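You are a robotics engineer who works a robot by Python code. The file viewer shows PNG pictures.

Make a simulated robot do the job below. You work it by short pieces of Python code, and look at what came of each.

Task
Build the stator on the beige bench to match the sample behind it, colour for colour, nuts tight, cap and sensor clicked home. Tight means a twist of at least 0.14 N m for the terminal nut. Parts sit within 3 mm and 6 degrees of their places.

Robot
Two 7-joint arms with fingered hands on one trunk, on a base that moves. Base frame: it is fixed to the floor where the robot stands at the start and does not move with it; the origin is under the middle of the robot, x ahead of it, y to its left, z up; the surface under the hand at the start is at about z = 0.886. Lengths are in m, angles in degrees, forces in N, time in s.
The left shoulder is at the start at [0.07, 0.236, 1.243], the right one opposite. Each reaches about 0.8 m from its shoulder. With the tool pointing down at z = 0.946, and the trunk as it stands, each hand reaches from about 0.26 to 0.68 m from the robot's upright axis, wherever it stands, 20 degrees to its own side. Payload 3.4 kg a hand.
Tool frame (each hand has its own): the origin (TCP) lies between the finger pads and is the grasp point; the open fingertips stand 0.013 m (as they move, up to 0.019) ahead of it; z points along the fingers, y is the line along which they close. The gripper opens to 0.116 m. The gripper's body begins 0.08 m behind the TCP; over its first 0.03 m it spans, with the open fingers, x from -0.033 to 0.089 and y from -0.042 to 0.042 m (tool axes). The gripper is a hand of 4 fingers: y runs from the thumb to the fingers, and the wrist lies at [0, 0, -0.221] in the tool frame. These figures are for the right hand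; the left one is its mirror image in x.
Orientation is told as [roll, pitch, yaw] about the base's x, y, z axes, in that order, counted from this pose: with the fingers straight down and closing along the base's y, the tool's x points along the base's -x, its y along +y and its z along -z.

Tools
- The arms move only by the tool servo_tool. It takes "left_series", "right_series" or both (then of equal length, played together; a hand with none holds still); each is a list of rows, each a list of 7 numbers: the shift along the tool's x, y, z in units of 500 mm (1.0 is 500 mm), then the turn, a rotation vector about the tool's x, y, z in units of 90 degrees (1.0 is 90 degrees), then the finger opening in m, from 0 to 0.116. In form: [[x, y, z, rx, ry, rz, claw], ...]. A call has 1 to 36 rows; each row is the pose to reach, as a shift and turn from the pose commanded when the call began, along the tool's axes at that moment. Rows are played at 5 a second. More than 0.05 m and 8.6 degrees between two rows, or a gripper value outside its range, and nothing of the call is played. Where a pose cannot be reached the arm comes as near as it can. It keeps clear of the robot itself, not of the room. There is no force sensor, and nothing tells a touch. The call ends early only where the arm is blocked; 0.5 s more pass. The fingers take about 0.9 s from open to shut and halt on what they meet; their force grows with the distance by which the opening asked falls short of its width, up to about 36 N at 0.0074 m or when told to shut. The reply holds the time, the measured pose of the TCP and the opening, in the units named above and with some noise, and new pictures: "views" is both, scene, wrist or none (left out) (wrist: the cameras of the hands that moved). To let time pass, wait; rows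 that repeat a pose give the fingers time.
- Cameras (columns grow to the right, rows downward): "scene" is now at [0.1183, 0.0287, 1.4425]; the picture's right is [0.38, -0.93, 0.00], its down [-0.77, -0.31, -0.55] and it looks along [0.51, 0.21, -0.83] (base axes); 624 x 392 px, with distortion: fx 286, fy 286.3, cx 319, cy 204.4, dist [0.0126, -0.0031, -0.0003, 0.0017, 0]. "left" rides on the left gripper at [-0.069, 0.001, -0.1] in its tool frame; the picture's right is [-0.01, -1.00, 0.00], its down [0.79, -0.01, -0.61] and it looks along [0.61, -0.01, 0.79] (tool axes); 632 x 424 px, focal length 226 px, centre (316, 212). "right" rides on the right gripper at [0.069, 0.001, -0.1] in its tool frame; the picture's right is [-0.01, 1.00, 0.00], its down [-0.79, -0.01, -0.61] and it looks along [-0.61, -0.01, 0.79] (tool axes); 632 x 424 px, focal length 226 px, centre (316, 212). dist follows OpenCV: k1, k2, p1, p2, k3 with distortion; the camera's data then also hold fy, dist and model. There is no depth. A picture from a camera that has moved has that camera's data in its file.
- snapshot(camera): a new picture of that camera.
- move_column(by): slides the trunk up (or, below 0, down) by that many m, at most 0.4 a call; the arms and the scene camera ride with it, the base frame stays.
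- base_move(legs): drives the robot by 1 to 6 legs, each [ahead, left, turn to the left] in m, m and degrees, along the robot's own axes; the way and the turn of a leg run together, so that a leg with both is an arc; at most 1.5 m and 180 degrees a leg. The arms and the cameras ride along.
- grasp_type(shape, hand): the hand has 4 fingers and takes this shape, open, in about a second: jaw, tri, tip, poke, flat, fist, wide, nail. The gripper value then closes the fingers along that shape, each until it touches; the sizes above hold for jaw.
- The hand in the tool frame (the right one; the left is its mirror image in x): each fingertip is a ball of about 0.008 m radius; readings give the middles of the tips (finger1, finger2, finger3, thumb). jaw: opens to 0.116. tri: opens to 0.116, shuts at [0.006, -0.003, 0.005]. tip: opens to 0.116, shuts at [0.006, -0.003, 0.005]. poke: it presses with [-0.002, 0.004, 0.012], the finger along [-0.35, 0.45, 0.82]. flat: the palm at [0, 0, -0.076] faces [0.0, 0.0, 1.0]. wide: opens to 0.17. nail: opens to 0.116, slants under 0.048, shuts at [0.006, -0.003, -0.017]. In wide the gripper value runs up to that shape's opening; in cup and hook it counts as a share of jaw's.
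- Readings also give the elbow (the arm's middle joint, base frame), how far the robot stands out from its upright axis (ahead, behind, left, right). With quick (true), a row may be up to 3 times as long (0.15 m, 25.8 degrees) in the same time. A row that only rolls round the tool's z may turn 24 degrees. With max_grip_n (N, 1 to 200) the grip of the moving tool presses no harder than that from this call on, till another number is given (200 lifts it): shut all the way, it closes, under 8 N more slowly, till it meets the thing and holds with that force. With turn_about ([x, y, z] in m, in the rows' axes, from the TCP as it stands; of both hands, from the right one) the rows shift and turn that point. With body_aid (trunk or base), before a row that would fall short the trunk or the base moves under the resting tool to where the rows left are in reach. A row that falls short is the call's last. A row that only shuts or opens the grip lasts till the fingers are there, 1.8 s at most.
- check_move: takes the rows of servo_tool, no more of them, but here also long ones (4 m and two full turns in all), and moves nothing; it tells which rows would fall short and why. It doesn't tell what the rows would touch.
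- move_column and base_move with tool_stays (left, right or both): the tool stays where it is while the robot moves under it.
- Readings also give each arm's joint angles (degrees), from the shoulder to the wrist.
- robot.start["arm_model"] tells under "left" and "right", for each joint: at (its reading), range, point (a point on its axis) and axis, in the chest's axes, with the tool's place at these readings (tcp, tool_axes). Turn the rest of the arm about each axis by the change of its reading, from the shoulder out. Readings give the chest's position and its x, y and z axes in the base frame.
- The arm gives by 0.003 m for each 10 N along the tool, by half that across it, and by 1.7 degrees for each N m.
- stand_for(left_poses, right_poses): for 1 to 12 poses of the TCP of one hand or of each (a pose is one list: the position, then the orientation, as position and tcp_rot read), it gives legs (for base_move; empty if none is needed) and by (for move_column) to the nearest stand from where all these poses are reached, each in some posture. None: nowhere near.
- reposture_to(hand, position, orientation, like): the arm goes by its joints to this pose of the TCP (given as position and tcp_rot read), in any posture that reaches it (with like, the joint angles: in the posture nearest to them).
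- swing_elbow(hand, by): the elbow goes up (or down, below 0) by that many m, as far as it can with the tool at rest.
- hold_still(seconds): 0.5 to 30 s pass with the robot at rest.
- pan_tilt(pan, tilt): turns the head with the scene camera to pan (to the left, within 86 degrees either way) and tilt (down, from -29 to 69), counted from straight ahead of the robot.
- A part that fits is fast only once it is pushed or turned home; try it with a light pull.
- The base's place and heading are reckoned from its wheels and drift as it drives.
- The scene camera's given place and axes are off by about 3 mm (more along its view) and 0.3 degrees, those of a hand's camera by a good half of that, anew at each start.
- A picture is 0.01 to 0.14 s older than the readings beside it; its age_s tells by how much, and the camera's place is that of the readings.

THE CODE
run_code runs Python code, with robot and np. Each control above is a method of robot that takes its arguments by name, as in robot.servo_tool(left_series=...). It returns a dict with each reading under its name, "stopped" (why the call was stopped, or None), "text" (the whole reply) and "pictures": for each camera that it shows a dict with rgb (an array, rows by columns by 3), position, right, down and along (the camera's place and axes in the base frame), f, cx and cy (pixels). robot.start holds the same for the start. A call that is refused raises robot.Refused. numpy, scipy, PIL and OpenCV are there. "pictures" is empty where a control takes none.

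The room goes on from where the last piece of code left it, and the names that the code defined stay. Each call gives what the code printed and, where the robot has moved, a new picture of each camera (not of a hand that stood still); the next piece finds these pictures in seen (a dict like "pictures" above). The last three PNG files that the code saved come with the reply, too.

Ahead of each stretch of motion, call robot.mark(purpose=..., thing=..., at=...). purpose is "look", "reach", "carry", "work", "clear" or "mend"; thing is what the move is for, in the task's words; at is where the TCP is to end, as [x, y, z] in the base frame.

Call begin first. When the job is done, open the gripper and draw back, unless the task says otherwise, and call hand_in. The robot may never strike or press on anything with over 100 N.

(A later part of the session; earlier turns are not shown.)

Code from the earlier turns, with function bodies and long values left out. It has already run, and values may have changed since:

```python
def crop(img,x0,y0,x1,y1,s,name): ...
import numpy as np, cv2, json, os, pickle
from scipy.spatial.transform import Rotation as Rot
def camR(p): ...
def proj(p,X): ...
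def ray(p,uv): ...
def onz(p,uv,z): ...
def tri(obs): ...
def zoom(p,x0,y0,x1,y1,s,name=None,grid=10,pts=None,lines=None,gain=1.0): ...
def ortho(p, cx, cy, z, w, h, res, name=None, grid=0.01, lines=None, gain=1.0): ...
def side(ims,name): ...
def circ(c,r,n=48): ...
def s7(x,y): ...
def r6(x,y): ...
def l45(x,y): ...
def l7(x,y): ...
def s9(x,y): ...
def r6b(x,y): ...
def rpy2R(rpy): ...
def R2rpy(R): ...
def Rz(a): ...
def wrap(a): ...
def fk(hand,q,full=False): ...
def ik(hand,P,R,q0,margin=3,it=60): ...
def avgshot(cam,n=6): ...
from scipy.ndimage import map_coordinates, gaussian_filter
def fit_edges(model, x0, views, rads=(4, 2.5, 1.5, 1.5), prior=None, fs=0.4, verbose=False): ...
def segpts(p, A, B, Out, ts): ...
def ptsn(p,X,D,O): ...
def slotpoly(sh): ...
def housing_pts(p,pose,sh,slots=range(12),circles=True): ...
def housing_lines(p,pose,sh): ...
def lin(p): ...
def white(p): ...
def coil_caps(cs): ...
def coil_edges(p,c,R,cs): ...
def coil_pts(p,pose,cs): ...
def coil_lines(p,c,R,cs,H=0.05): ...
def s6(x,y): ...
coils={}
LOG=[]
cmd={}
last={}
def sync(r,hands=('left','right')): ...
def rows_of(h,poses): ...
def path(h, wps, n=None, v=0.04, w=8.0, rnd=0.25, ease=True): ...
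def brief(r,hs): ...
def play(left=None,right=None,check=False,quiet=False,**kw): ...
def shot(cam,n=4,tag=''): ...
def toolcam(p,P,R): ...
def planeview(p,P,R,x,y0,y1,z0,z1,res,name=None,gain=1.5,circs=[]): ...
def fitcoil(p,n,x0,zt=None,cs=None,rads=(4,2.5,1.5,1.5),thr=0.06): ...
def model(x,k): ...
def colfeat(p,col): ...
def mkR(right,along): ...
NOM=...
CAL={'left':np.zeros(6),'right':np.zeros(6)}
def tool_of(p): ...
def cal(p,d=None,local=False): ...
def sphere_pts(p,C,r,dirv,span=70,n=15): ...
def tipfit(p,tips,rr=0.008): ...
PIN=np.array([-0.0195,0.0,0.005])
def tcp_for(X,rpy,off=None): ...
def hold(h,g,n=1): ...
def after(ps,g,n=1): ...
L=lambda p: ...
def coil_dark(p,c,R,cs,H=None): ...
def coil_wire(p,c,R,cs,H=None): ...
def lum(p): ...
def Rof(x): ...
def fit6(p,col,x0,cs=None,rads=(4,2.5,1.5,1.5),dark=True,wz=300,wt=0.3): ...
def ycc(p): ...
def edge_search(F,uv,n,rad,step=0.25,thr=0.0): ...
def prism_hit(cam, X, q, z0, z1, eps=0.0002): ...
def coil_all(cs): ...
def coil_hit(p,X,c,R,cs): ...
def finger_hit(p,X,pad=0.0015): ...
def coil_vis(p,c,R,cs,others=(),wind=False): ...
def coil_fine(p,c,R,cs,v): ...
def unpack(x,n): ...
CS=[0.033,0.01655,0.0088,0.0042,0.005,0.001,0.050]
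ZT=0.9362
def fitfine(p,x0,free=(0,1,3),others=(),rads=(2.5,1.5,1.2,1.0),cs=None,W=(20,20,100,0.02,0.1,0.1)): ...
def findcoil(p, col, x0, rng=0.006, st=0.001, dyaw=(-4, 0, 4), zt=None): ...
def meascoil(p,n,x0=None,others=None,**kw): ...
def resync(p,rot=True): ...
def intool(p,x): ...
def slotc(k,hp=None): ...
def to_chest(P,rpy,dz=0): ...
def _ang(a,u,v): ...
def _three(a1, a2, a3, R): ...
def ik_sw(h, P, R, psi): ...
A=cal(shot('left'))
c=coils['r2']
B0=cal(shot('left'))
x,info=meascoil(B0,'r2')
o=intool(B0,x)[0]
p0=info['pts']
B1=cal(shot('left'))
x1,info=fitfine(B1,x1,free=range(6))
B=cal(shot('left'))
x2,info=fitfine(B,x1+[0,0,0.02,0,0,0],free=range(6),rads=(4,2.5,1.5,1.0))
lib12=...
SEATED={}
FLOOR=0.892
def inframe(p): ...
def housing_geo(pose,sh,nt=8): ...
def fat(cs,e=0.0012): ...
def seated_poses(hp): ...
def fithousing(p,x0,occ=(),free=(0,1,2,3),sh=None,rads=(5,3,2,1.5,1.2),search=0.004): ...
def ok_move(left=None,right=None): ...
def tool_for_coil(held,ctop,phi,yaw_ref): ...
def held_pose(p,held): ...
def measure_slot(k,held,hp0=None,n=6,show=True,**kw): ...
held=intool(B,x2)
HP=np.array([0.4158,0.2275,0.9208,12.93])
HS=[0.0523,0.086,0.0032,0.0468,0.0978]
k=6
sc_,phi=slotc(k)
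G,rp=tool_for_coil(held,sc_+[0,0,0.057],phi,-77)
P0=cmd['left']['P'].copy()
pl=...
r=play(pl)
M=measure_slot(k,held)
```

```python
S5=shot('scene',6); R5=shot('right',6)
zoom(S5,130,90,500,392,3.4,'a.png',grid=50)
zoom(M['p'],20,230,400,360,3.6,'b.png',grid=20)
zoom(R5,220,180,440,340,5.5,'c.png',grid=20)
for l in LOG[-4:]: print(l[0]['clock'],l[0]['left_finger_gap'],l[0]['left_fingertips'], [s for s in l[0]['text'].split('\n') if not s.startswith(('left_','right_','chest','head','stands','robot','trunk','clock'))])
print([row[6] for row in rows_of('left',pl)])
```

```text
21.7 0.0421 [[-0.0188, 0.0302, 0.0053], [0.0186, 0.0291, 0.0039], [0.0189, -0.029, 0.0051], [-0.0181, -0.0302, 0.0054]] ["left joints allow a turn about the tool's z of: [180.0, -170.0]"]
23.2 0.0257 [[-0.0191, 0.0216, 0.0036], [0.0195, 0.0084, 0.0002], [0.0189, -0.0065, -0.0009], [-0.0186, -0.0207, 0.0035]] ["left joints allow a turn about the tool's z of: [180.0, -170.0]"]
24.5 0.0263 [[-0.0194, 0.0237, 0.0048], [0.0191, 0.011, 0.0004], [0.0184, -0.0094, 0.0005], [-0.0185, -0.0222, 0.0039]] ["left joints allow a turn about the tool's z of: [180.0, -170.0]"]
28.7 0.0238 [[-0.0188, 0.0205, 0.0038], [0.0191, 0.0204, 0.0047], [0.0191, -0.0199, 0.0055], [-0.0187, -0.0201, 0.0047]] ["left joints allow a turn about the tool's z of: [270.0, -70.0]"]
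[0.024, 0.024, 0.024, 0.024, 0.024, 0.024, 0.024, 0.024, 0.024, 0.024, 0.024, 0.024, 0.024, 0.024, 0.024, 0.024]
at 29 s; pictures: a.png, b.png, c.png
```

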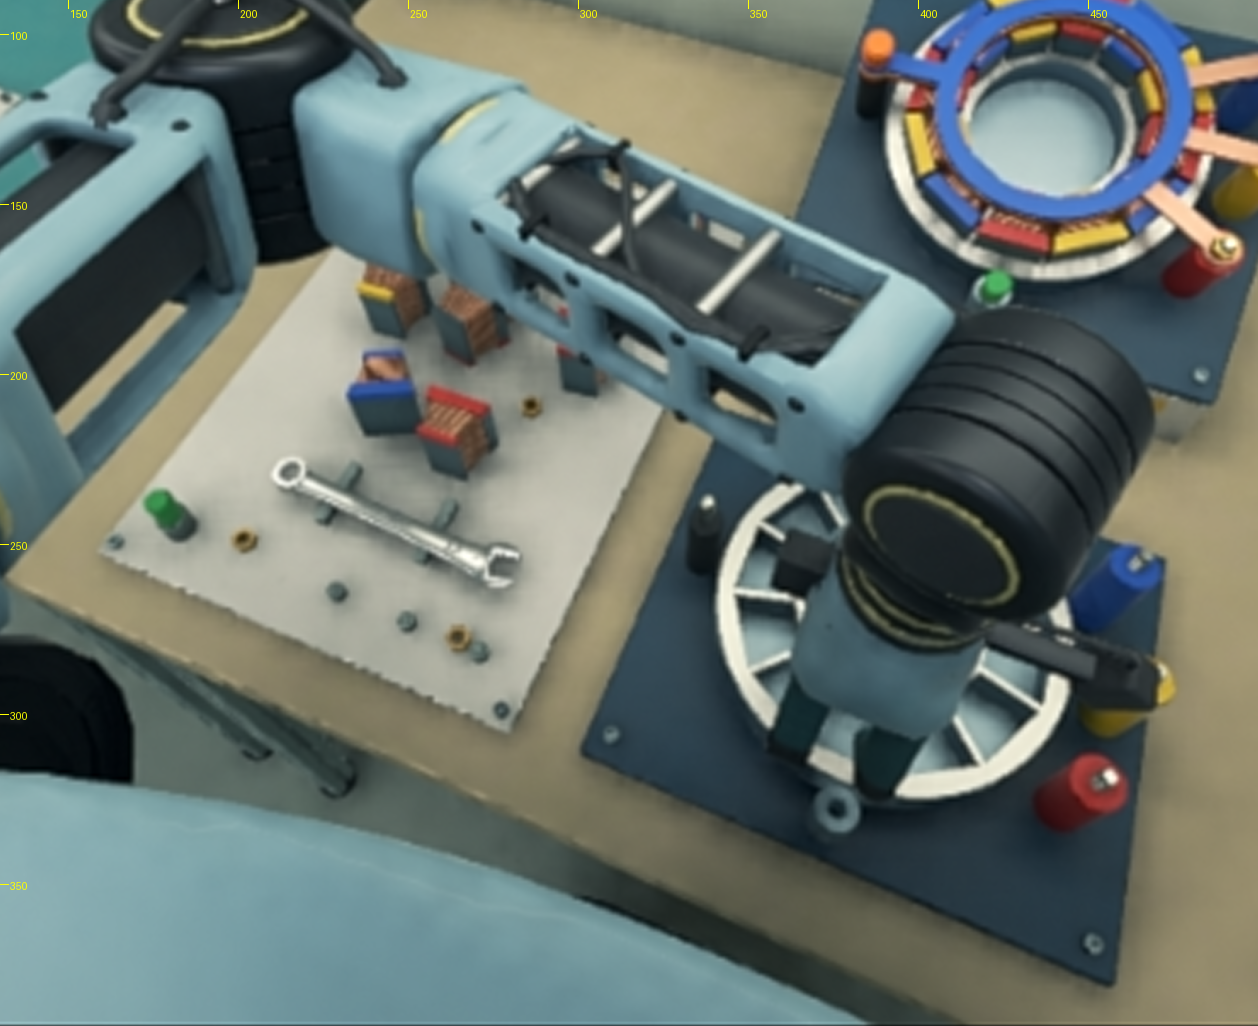

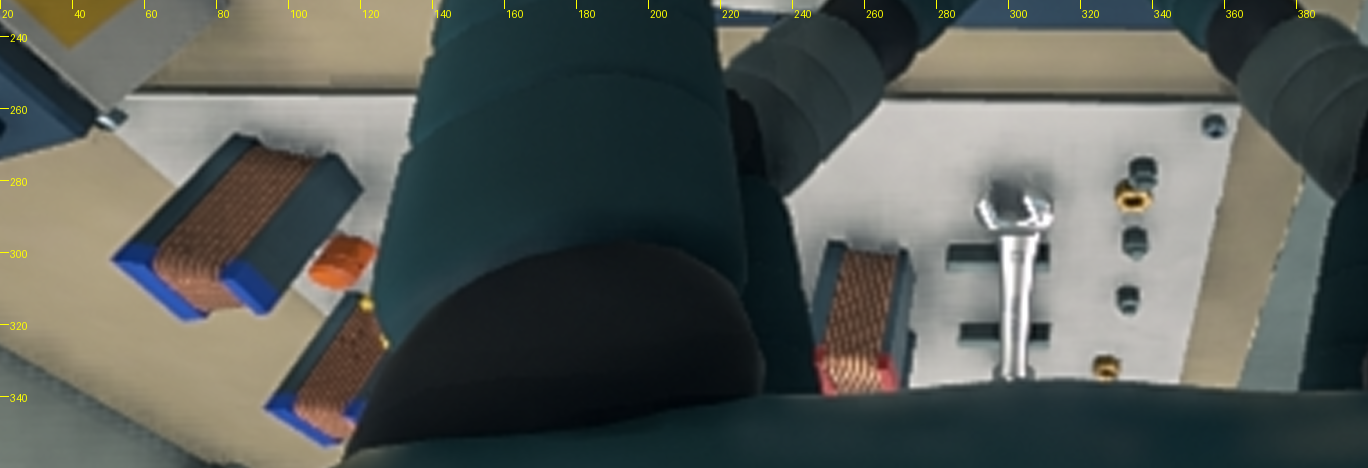

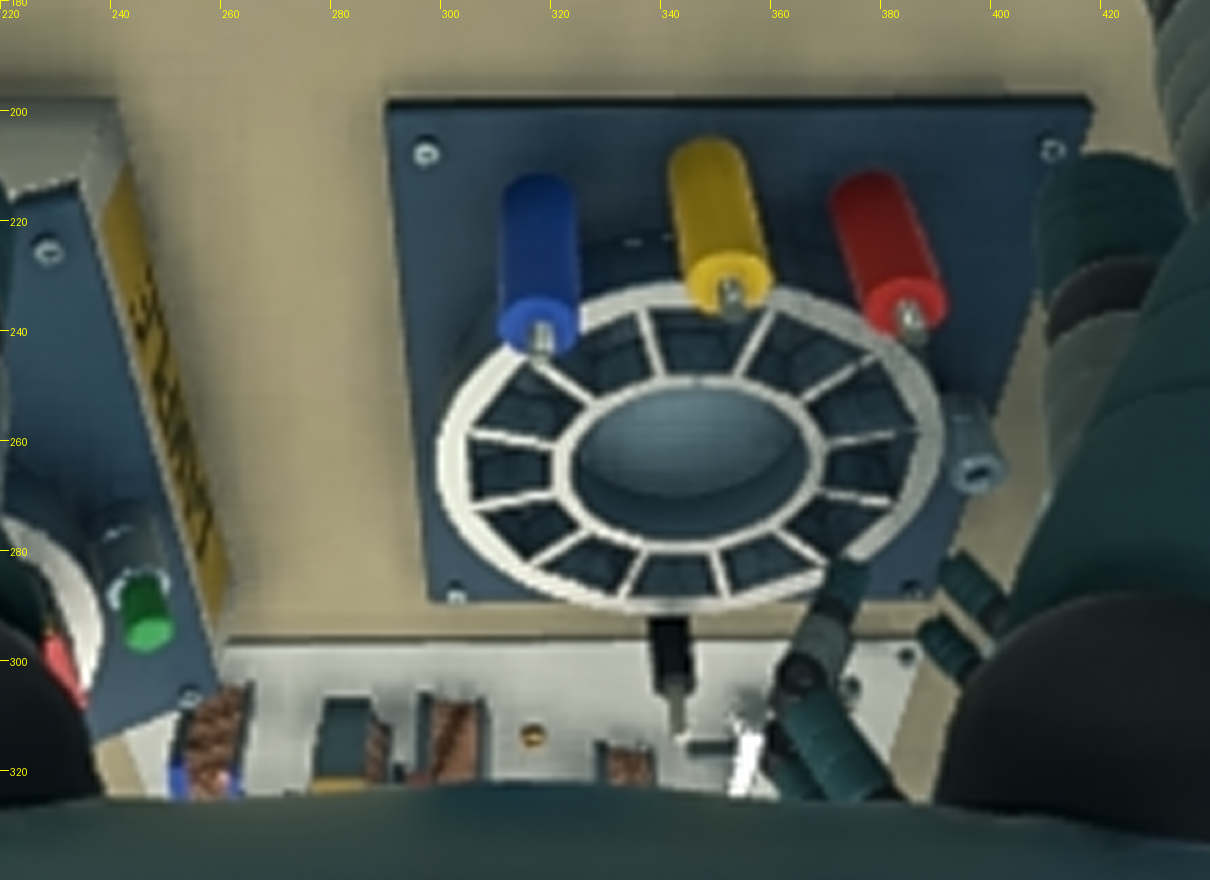

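```python
zoom(M['p'],0,0,632,424,2.2,'a.png',grid=50,gain=1.5)
zoom(R5,0,0,632,424,2.2,'b.png',grid=50,gain=1.5)
zoom(S5,0,0,624,392,2.2,'c.png',grid=50,gain=1.2)
```

```text
at 29 s; pictures: a.png, b.png, c.png
```

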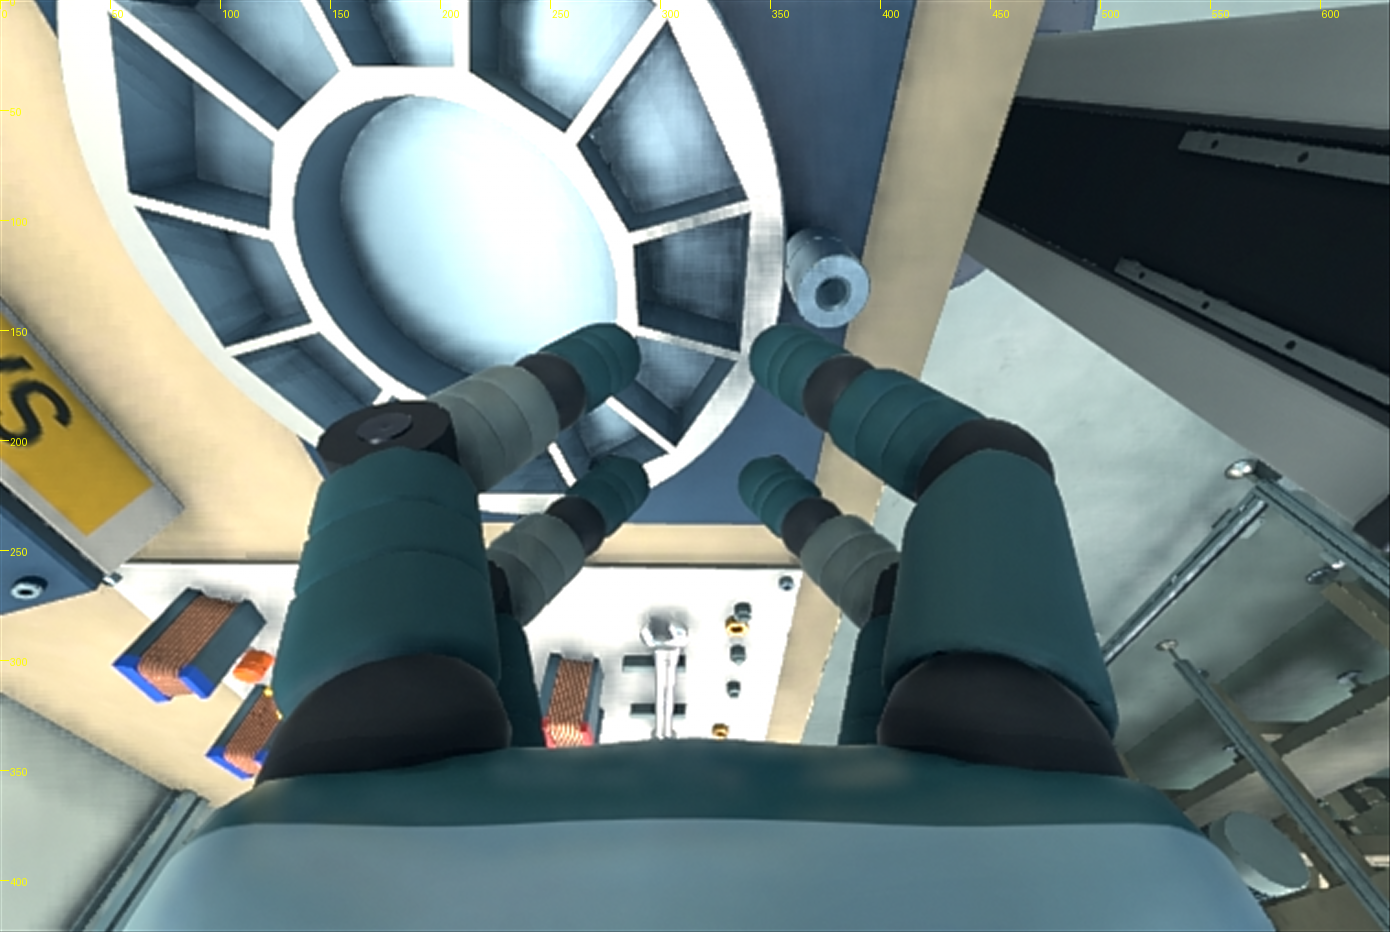

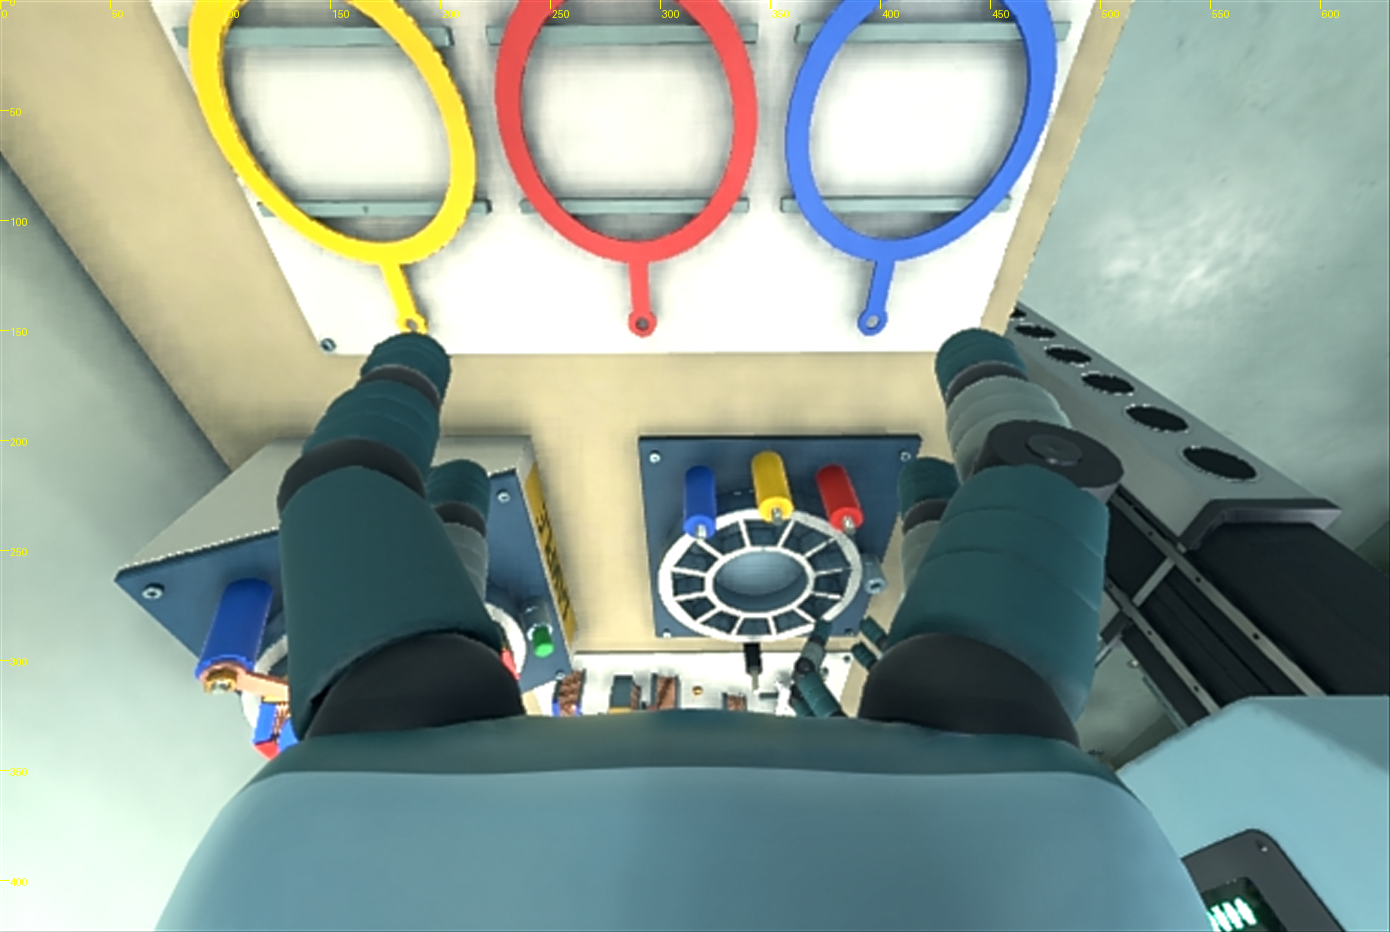

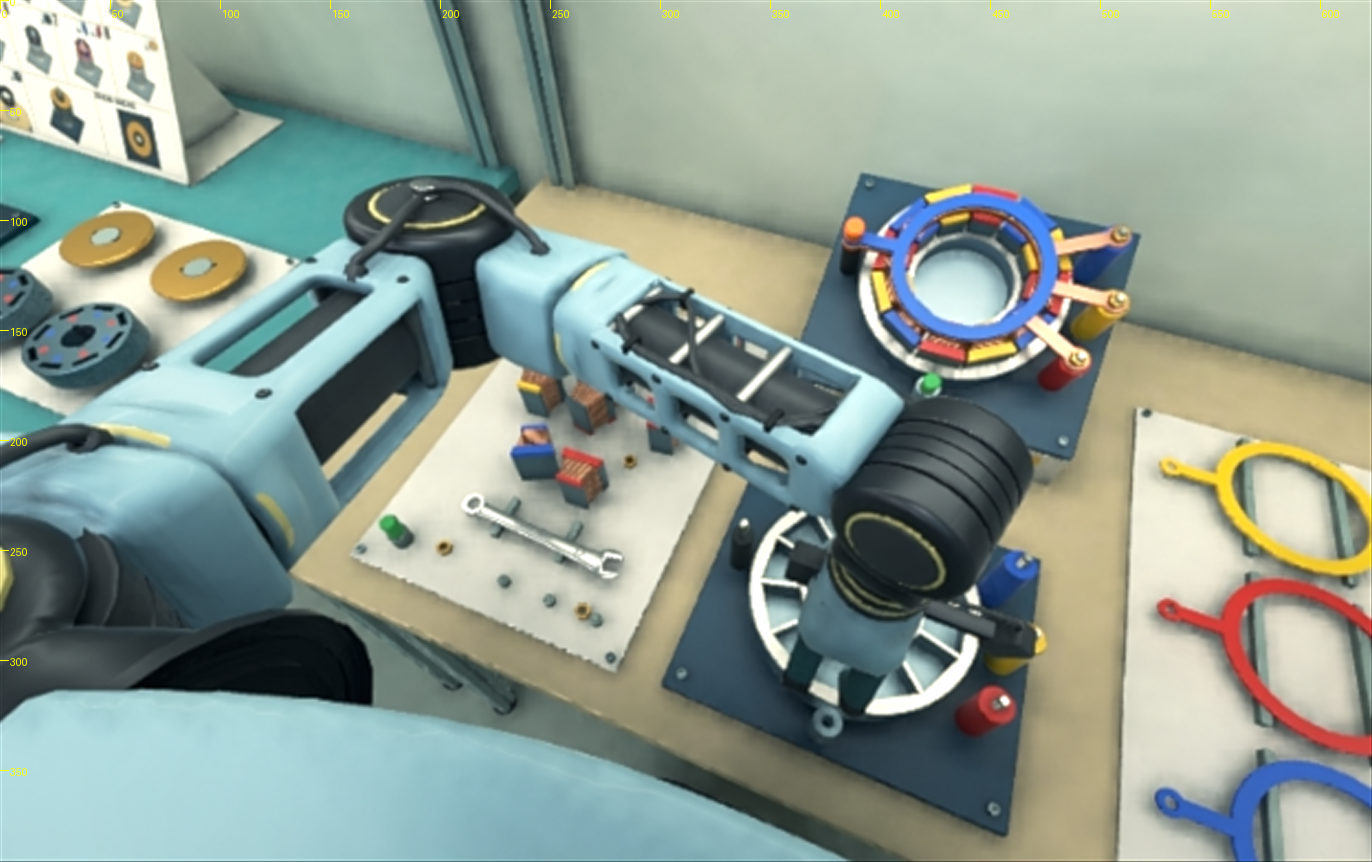

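```python
c=coils['b1']; rp=[0,0,c[2]+90]; G=tcp_for([c[0],c[1],1.03],rp)
robot.mark(purpose='mend',thing='red coil',at=G.tolist())
pl=path('left',[dict(dP=[0,0.02,0.045],g=0.03),dict(P=G,rpy=rp,g=0.043)])
ok_move(pl); r=play(pl)
A=inframe(shot('left')); S6=shot('scene')
zoom(A,0,0,632,424,2,'a.png',grid=50,lines=L(A))
zoom(S6,80,60,420,340,3.6,'b.png',grid=50)
```

```text
left t 32.2 pos [0.354, 0.5793, 1.0349] rot [-0.3, 0.0, -50.1] gap 0.0421 | cmd [0.3522 0.5793 1.035 ] [  0.   0. -50.] q [75.1, 84.7, -72.2, 126.0, 90.8, -93.3, 67.6] chestz 1.245
at 32 s; pictures: scene, left, a.png, b.png
```

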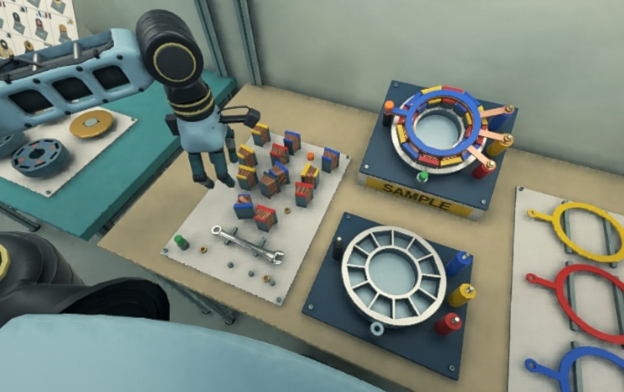

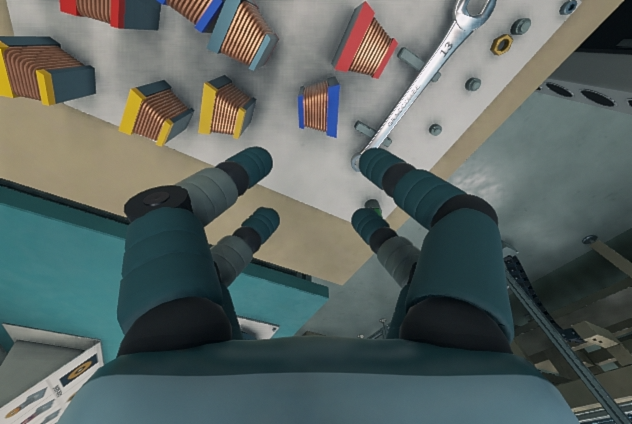

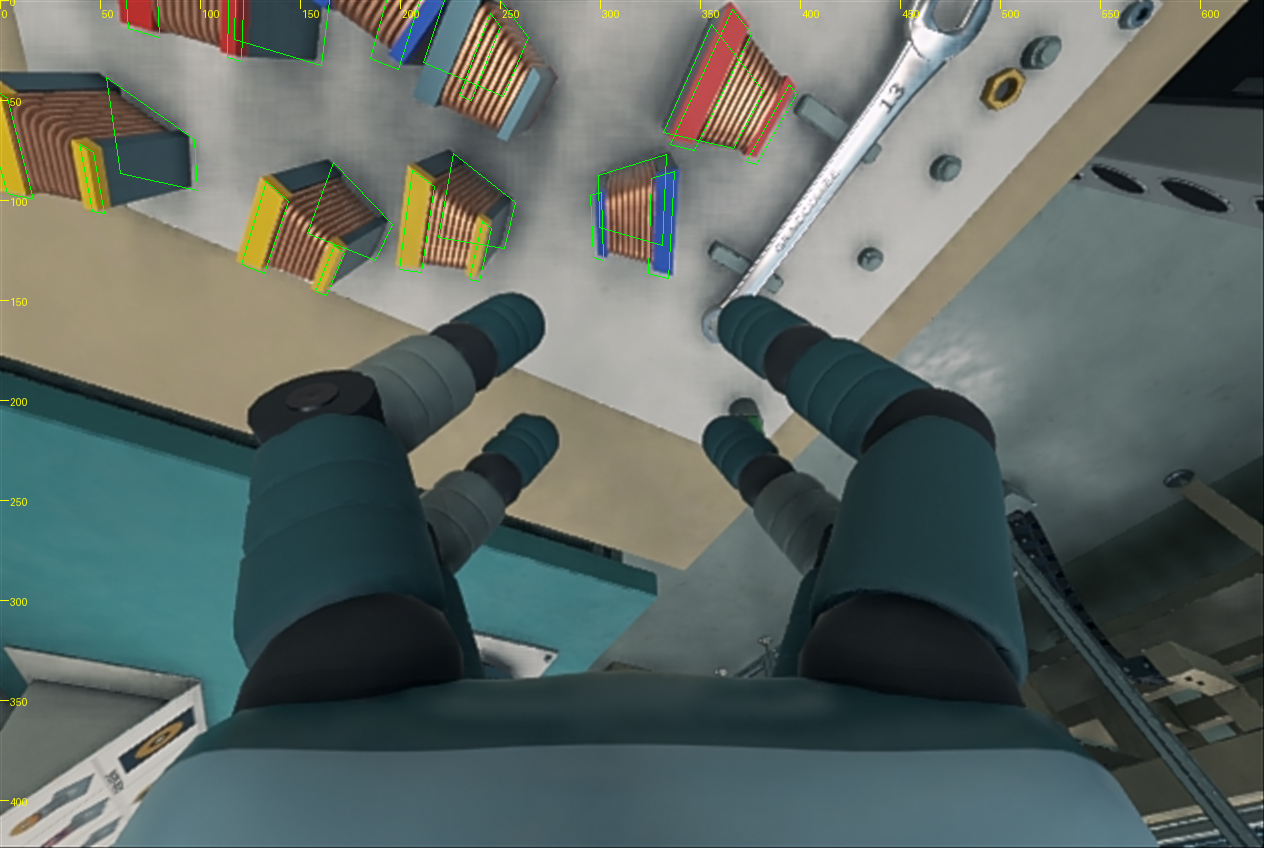

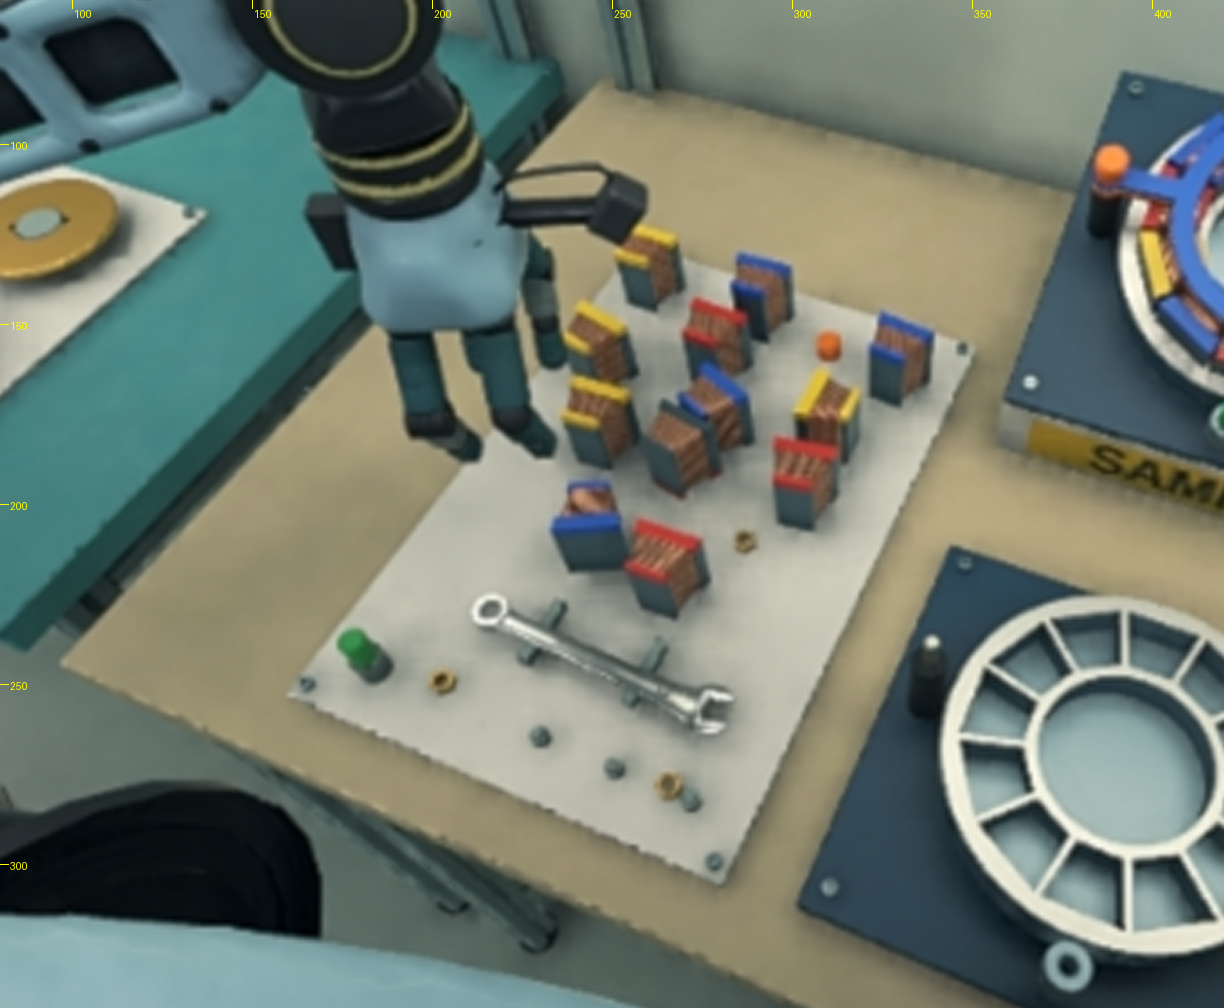

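```python
for p in (B0,B1,B):
    q=cal(p,local=True); F=-np.asarray(p['rgb'],float)[...,0]/255
    for T in p['read']['left_fingertips']:
        T=np.array(T); dv=np.array([-0.5,np.sign(T[1])*0.15,0.85])
        x,info=fit_edges(lambda x,k:sphere_pts(q,np.array([x[0],x[1],T[2]]),0.0079,dv,40),[T[0],T[1]],[(F,0.03)],rads=(4,2.5,1.5),prior=lambda x:(x-T[:2])*50)
        print(T,x,info['n'],round(info['med'],2))
    print()
ims=[planeview(cal(p,local=True),np.zeros(3),np.eye(3),-0.0195,-0.075,0.075,-0.075,0.035,0.00022) for p in (B0,B1,B)]
side(ims[:2],'a.png'); side(ims[1:],'b.png')
side([zoom(p,180,120,450,270,2.6,gain=1.5) for p in (B1,B)],'c.png')
```

```text
[-0.0188  0.0302  0.0053] [-0.0196  0.0303] [15] 0.16
[0.0186 0.0291 0.0039] [0.0168 0.0305] [15] 0.31
[ 0.0189 -0.029   0.0051] [ 0.0173 -0.0305] [15] 0.29
[-0.0181 -0.0302  0.0054] [-0.0195 -0.0303] [15] 0.16

[-0.0191  0.0216  0.0036] [-0.0198  0.0234] [15] 0.14
[0.0195 0.0084 0.0002] [0.0178 0.0084] [15] 0.27
[ 0.0189 -0.0065 -0.0009] [ 0.0172 -0.0061] [15] 0.27
[-0.0186 -0.0207  0.0035] [-0.0198 -0.0217] [14] 0.18

[-0.0194  0.0237  0.0048] [-0.0196  0.0236] [15] 0.23
[0.0191 0.011  0.0004] [0.0167 0.0126] [15] 0.24
[ 0.0184 -0.0094  0.0005] [ 0.017  -0.0105] [15] 0.3
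[-0.0185 -0.0222  0.0039] [-0.0198 -0.0223] [15] 0.33
at 32 s; pictures: a.png, b.png, c.png
```

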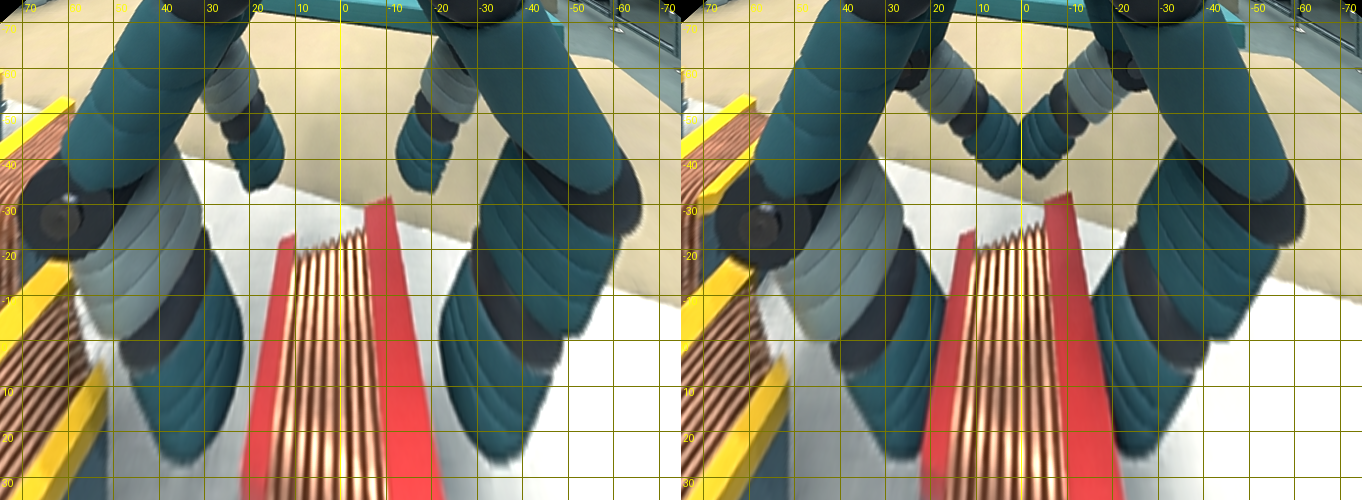

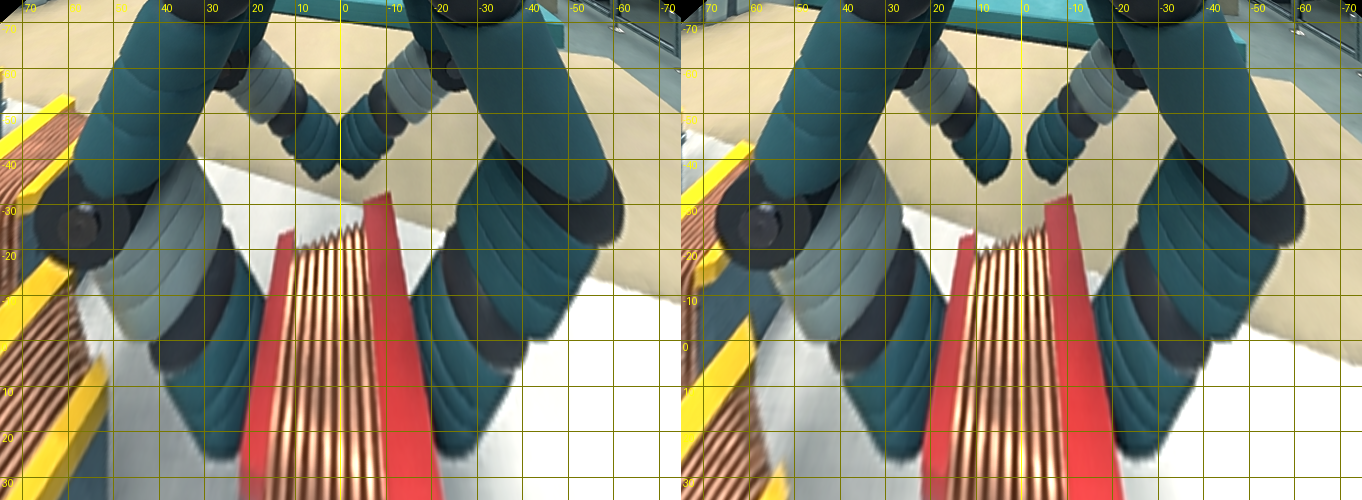

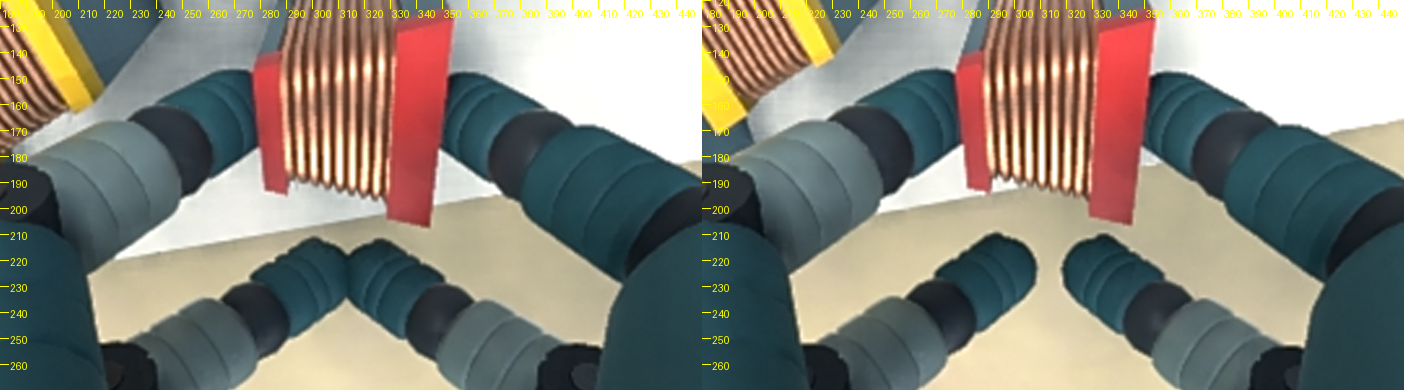

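```python
ZT=0.9368
for n in ('b1','r1','y1','y2'):
    x,info=meascoil(A,n); x,info=fitfine(A,x,free=range(4)); print(n,x[:4],coils[n],info['n'],round(info['med'],2))
    if n=='b1': xb=x
c=xb; coils['b1']=xb[[0,1,3]]; rp=[0,0,c[3]+90]; G=tcp_for([c[0],c[1],ZT-0.0135],rp)
robot.mark(purpose='reach',thing='blue coil',at=G.tolist())
pl=path('left',[dict(P=G+[0,0,0.035],rpy=rp,g=0.043,v=0.025),dict(P=G,v=0.015)])
ok_move(pl); r=play(pl)
B0=inframe(shot('left')); x,info=meascoil(B0,'b1'); x,info=fitfine(B0,x,free=range(6)); o=intool(B0,x)[0]; print(x,info['n'],info['med'],o)
```

```text
b1 [   0.3643    0.5625    0.9356 -139.4698] [   0.3647    0.5644 -140.    ] [72] 0.11
r1 [ 0.3646  0.5066  0.9359 15.1113] [ 0.3622  0.5077 14.6   ] [75] 0.15
y1 [ 0.4238  0.6183  0.9361 16.8994] [ 0.4214  0.6188 16.767 ] [93] 0.1
y2 [0.4709 0.665  0.9358 1.2753] [0.4684 0.6651 1.0299] [96] 0.13
left t 34.1 pos [0.3519, 0.5775, 0.928] rot [0.0, 0.1, -49.6] gap 0.0421 | cmd [0.3517 0.5773 0.9283] [  0.    0.  -49.5] q [62.9, 82.0, -80.0, 123.2, 77.3, -78.0, 69.2] chestz 1.245  
[   0.3625    0.5632    0.9362 -139.7067    0.4629    0.0064] [67] 0.06382525295570718 [-0.0177 -0.001  -0.0079]
at 34 s; pictures: scene, left
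```

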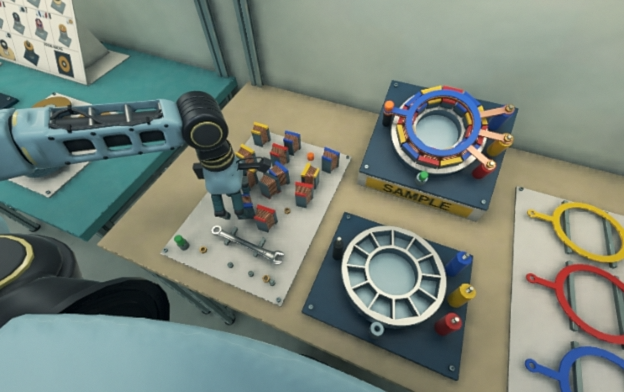

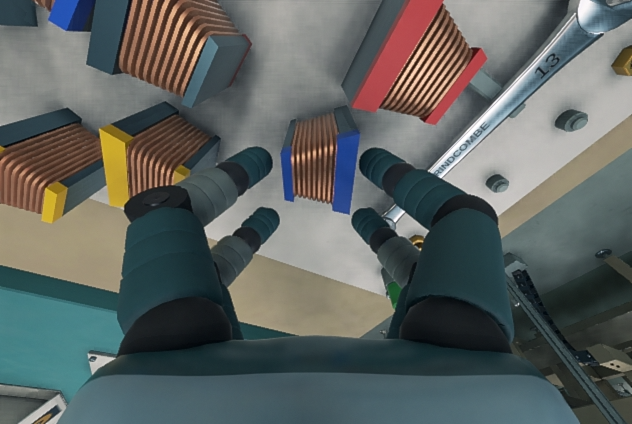

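```python
def heldnow(held,tag='',n=4):
    p=inframe(shot('left',n,tag)); x,info=fitfine(p,held_pose(p,held),free=range(6),rads=(4,2.5,1.5,1.0)); h=intool(p,x)
    print(tag,'in tool',np.round(h[0]*1000,1),'yaw/tilts',np.round(x[3:],2),info['n'],round(info['med'],2),'tips',np.round(np.array(last['left_fingertips'])[:,1:]*1000,1).tolist())
    return h,p,info
held=intool(B0,x)
r=play(hold('left',0.0,1),max_grip_n=25)
held,B1,_=heldnow(held,'shut')
robot.mark(purpose='carry',thing='blue coil',at=[0.355,0.265,0.936])
r=play(path('left',[dict(dP=[0,0,0.025],v=0.01)]))
held,B,info=heldnow(held,'lifted')
r=robot.hold_still(seconds=1.5); last.update(r)
held2,B2,info=heldnow(held,'later')
side([zoom(p,230,85,400,250,2.8,gain=1.3) for p in (B1,B,B2)],'a.png')
```

```text
left t 35.6 pos [0.3519, 0.5774, 0.9281] rot [0.1, 0.1, -49.6] gap 0.0213 | cmd [0.3517 0.5773 0.9283] [  0.    0.  -49.5] q [62.9, 82.1, -80.0, 123.3, 77.3, -77.9, 69.2] chestz 1.245  
shut in tool [-17.9  -0.3  -8.7] yaw/tilts [-139.59    0.3    -0.08] [64] 0.1 tips [[24.1, 4.9], [11.8, 5.3], [-7.1, 5.4], [-23.2, 5.2]]
left t 36.9 pos [0.3532, 0.5772, 0.9528] rot [0.1, 0.1, -49.6] gap 0.0181 | cmd [0.3517 0.5773 0.9533] [  0.    0.  -49.5] q [64.9, 83.1, -77.5, 124.8, 80.2, -81.5, 69.1] chestz 1.245  
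lifted in tool [-17.1   0.5  -6.9] yaw/tilts [-139.56    3.     -0.88] [64] 0.06 tips [[21.5, 3.5], [6.0, 4.2], [-4.3, 4.9], [-20.8, 4.3]]
later in tool [-17.1   0.5  -6.9] yaw/tilts [-139.56    3.02   -0.86] [64] 0.05 tips [[21.5, 3.5], [6.0, 4.2], [-4.3, 4.9], [-20.8, 4.3]]
at 38 s; pictures: scene, left, a.png
```

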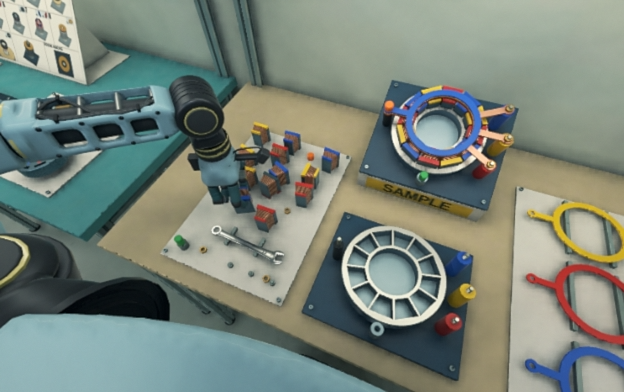

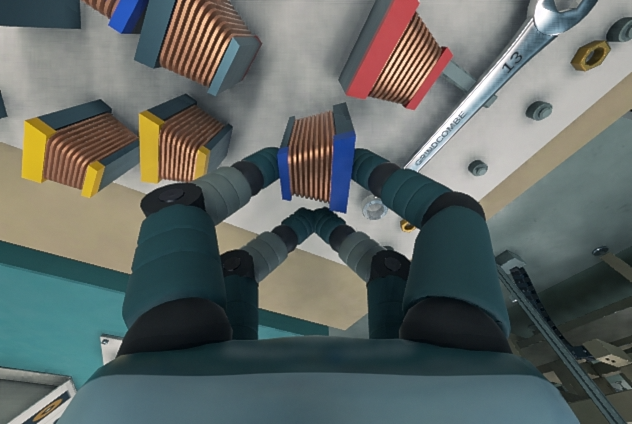

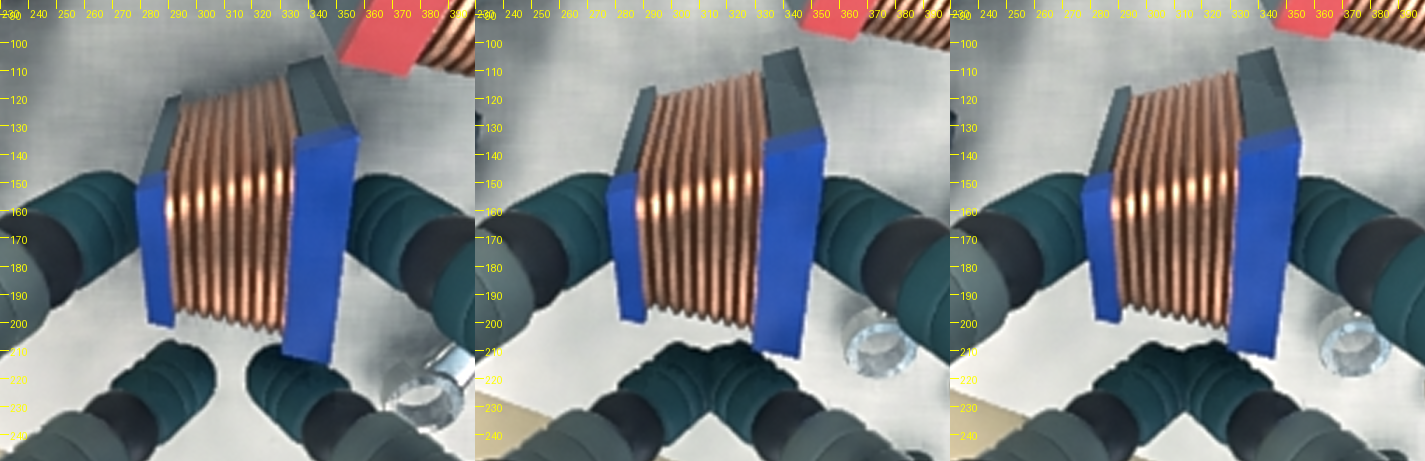

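```python
held=held2; del coils['b1']
HP=np.array([0.4168,0.2283,0.920,13.0])
def carry_path(G,rp,zt=1.02,v=0.035):
    P0=cmd['left']['P'].copy(); r0=cmd['left']['rpy'].copy(); d=G-P0; d[2]=0; u=d/np.linalg.norm(d); rp=np.array(rp,float)
    return path('left',[dict(P=[P0[0],P0[1],max(P0[2],zt-0.028)],v=0.022),dict(P=np.r_[(P0+0.03*u)[:2],zt],rpy=r0+(rp-r0)*0.08,v=0.03),
        dict(P=np.r_[(G-0.02*u)[:2],zt],rpy=r0+(rp-r0)*0.96,v=v),dict(P=[G[0],G[1],zt-0.02],rpy=rp,v=0.022),dict(P=G,v=0.015)])
k=5; sc_,phi=slotc(k); G,rp=tool_for_coil(held,sc_+[0,0,0.055],phi,-107); print(G,rp)
pl=carry_path(G,rp); ok_move(pl); r=play(pl)
M=measure_slot(k,held)
```

```text
[0.3553 0.2653 0.969 ] [   0.8684    3.019  -106.9083]
left t 42.6 pos [0.3547, 0.2658, 0.9692] rot [0.8, 3.2, -107.1] gap 0.0181 | cmd [0.3553 0.2653 0.969 ] [   0.9    3.  -106.9] q [76.9, 22.7, -89.6, 125.4, 75.5, -95.9, 71.7] chestz 1.2412  
housing [ 0.4164  0.2285  0.9202 13.1382] [258] 0.2 | coil in tool [-16.9   0.6  -7. ] [65] 0.23
coil bottom vs slot: radial -0.28 tang 1.53 above rim 4.9 mm, yaw 0.36, tilt 2.02 -0.24
at 43 s; pictures: scene, left, a.png
```

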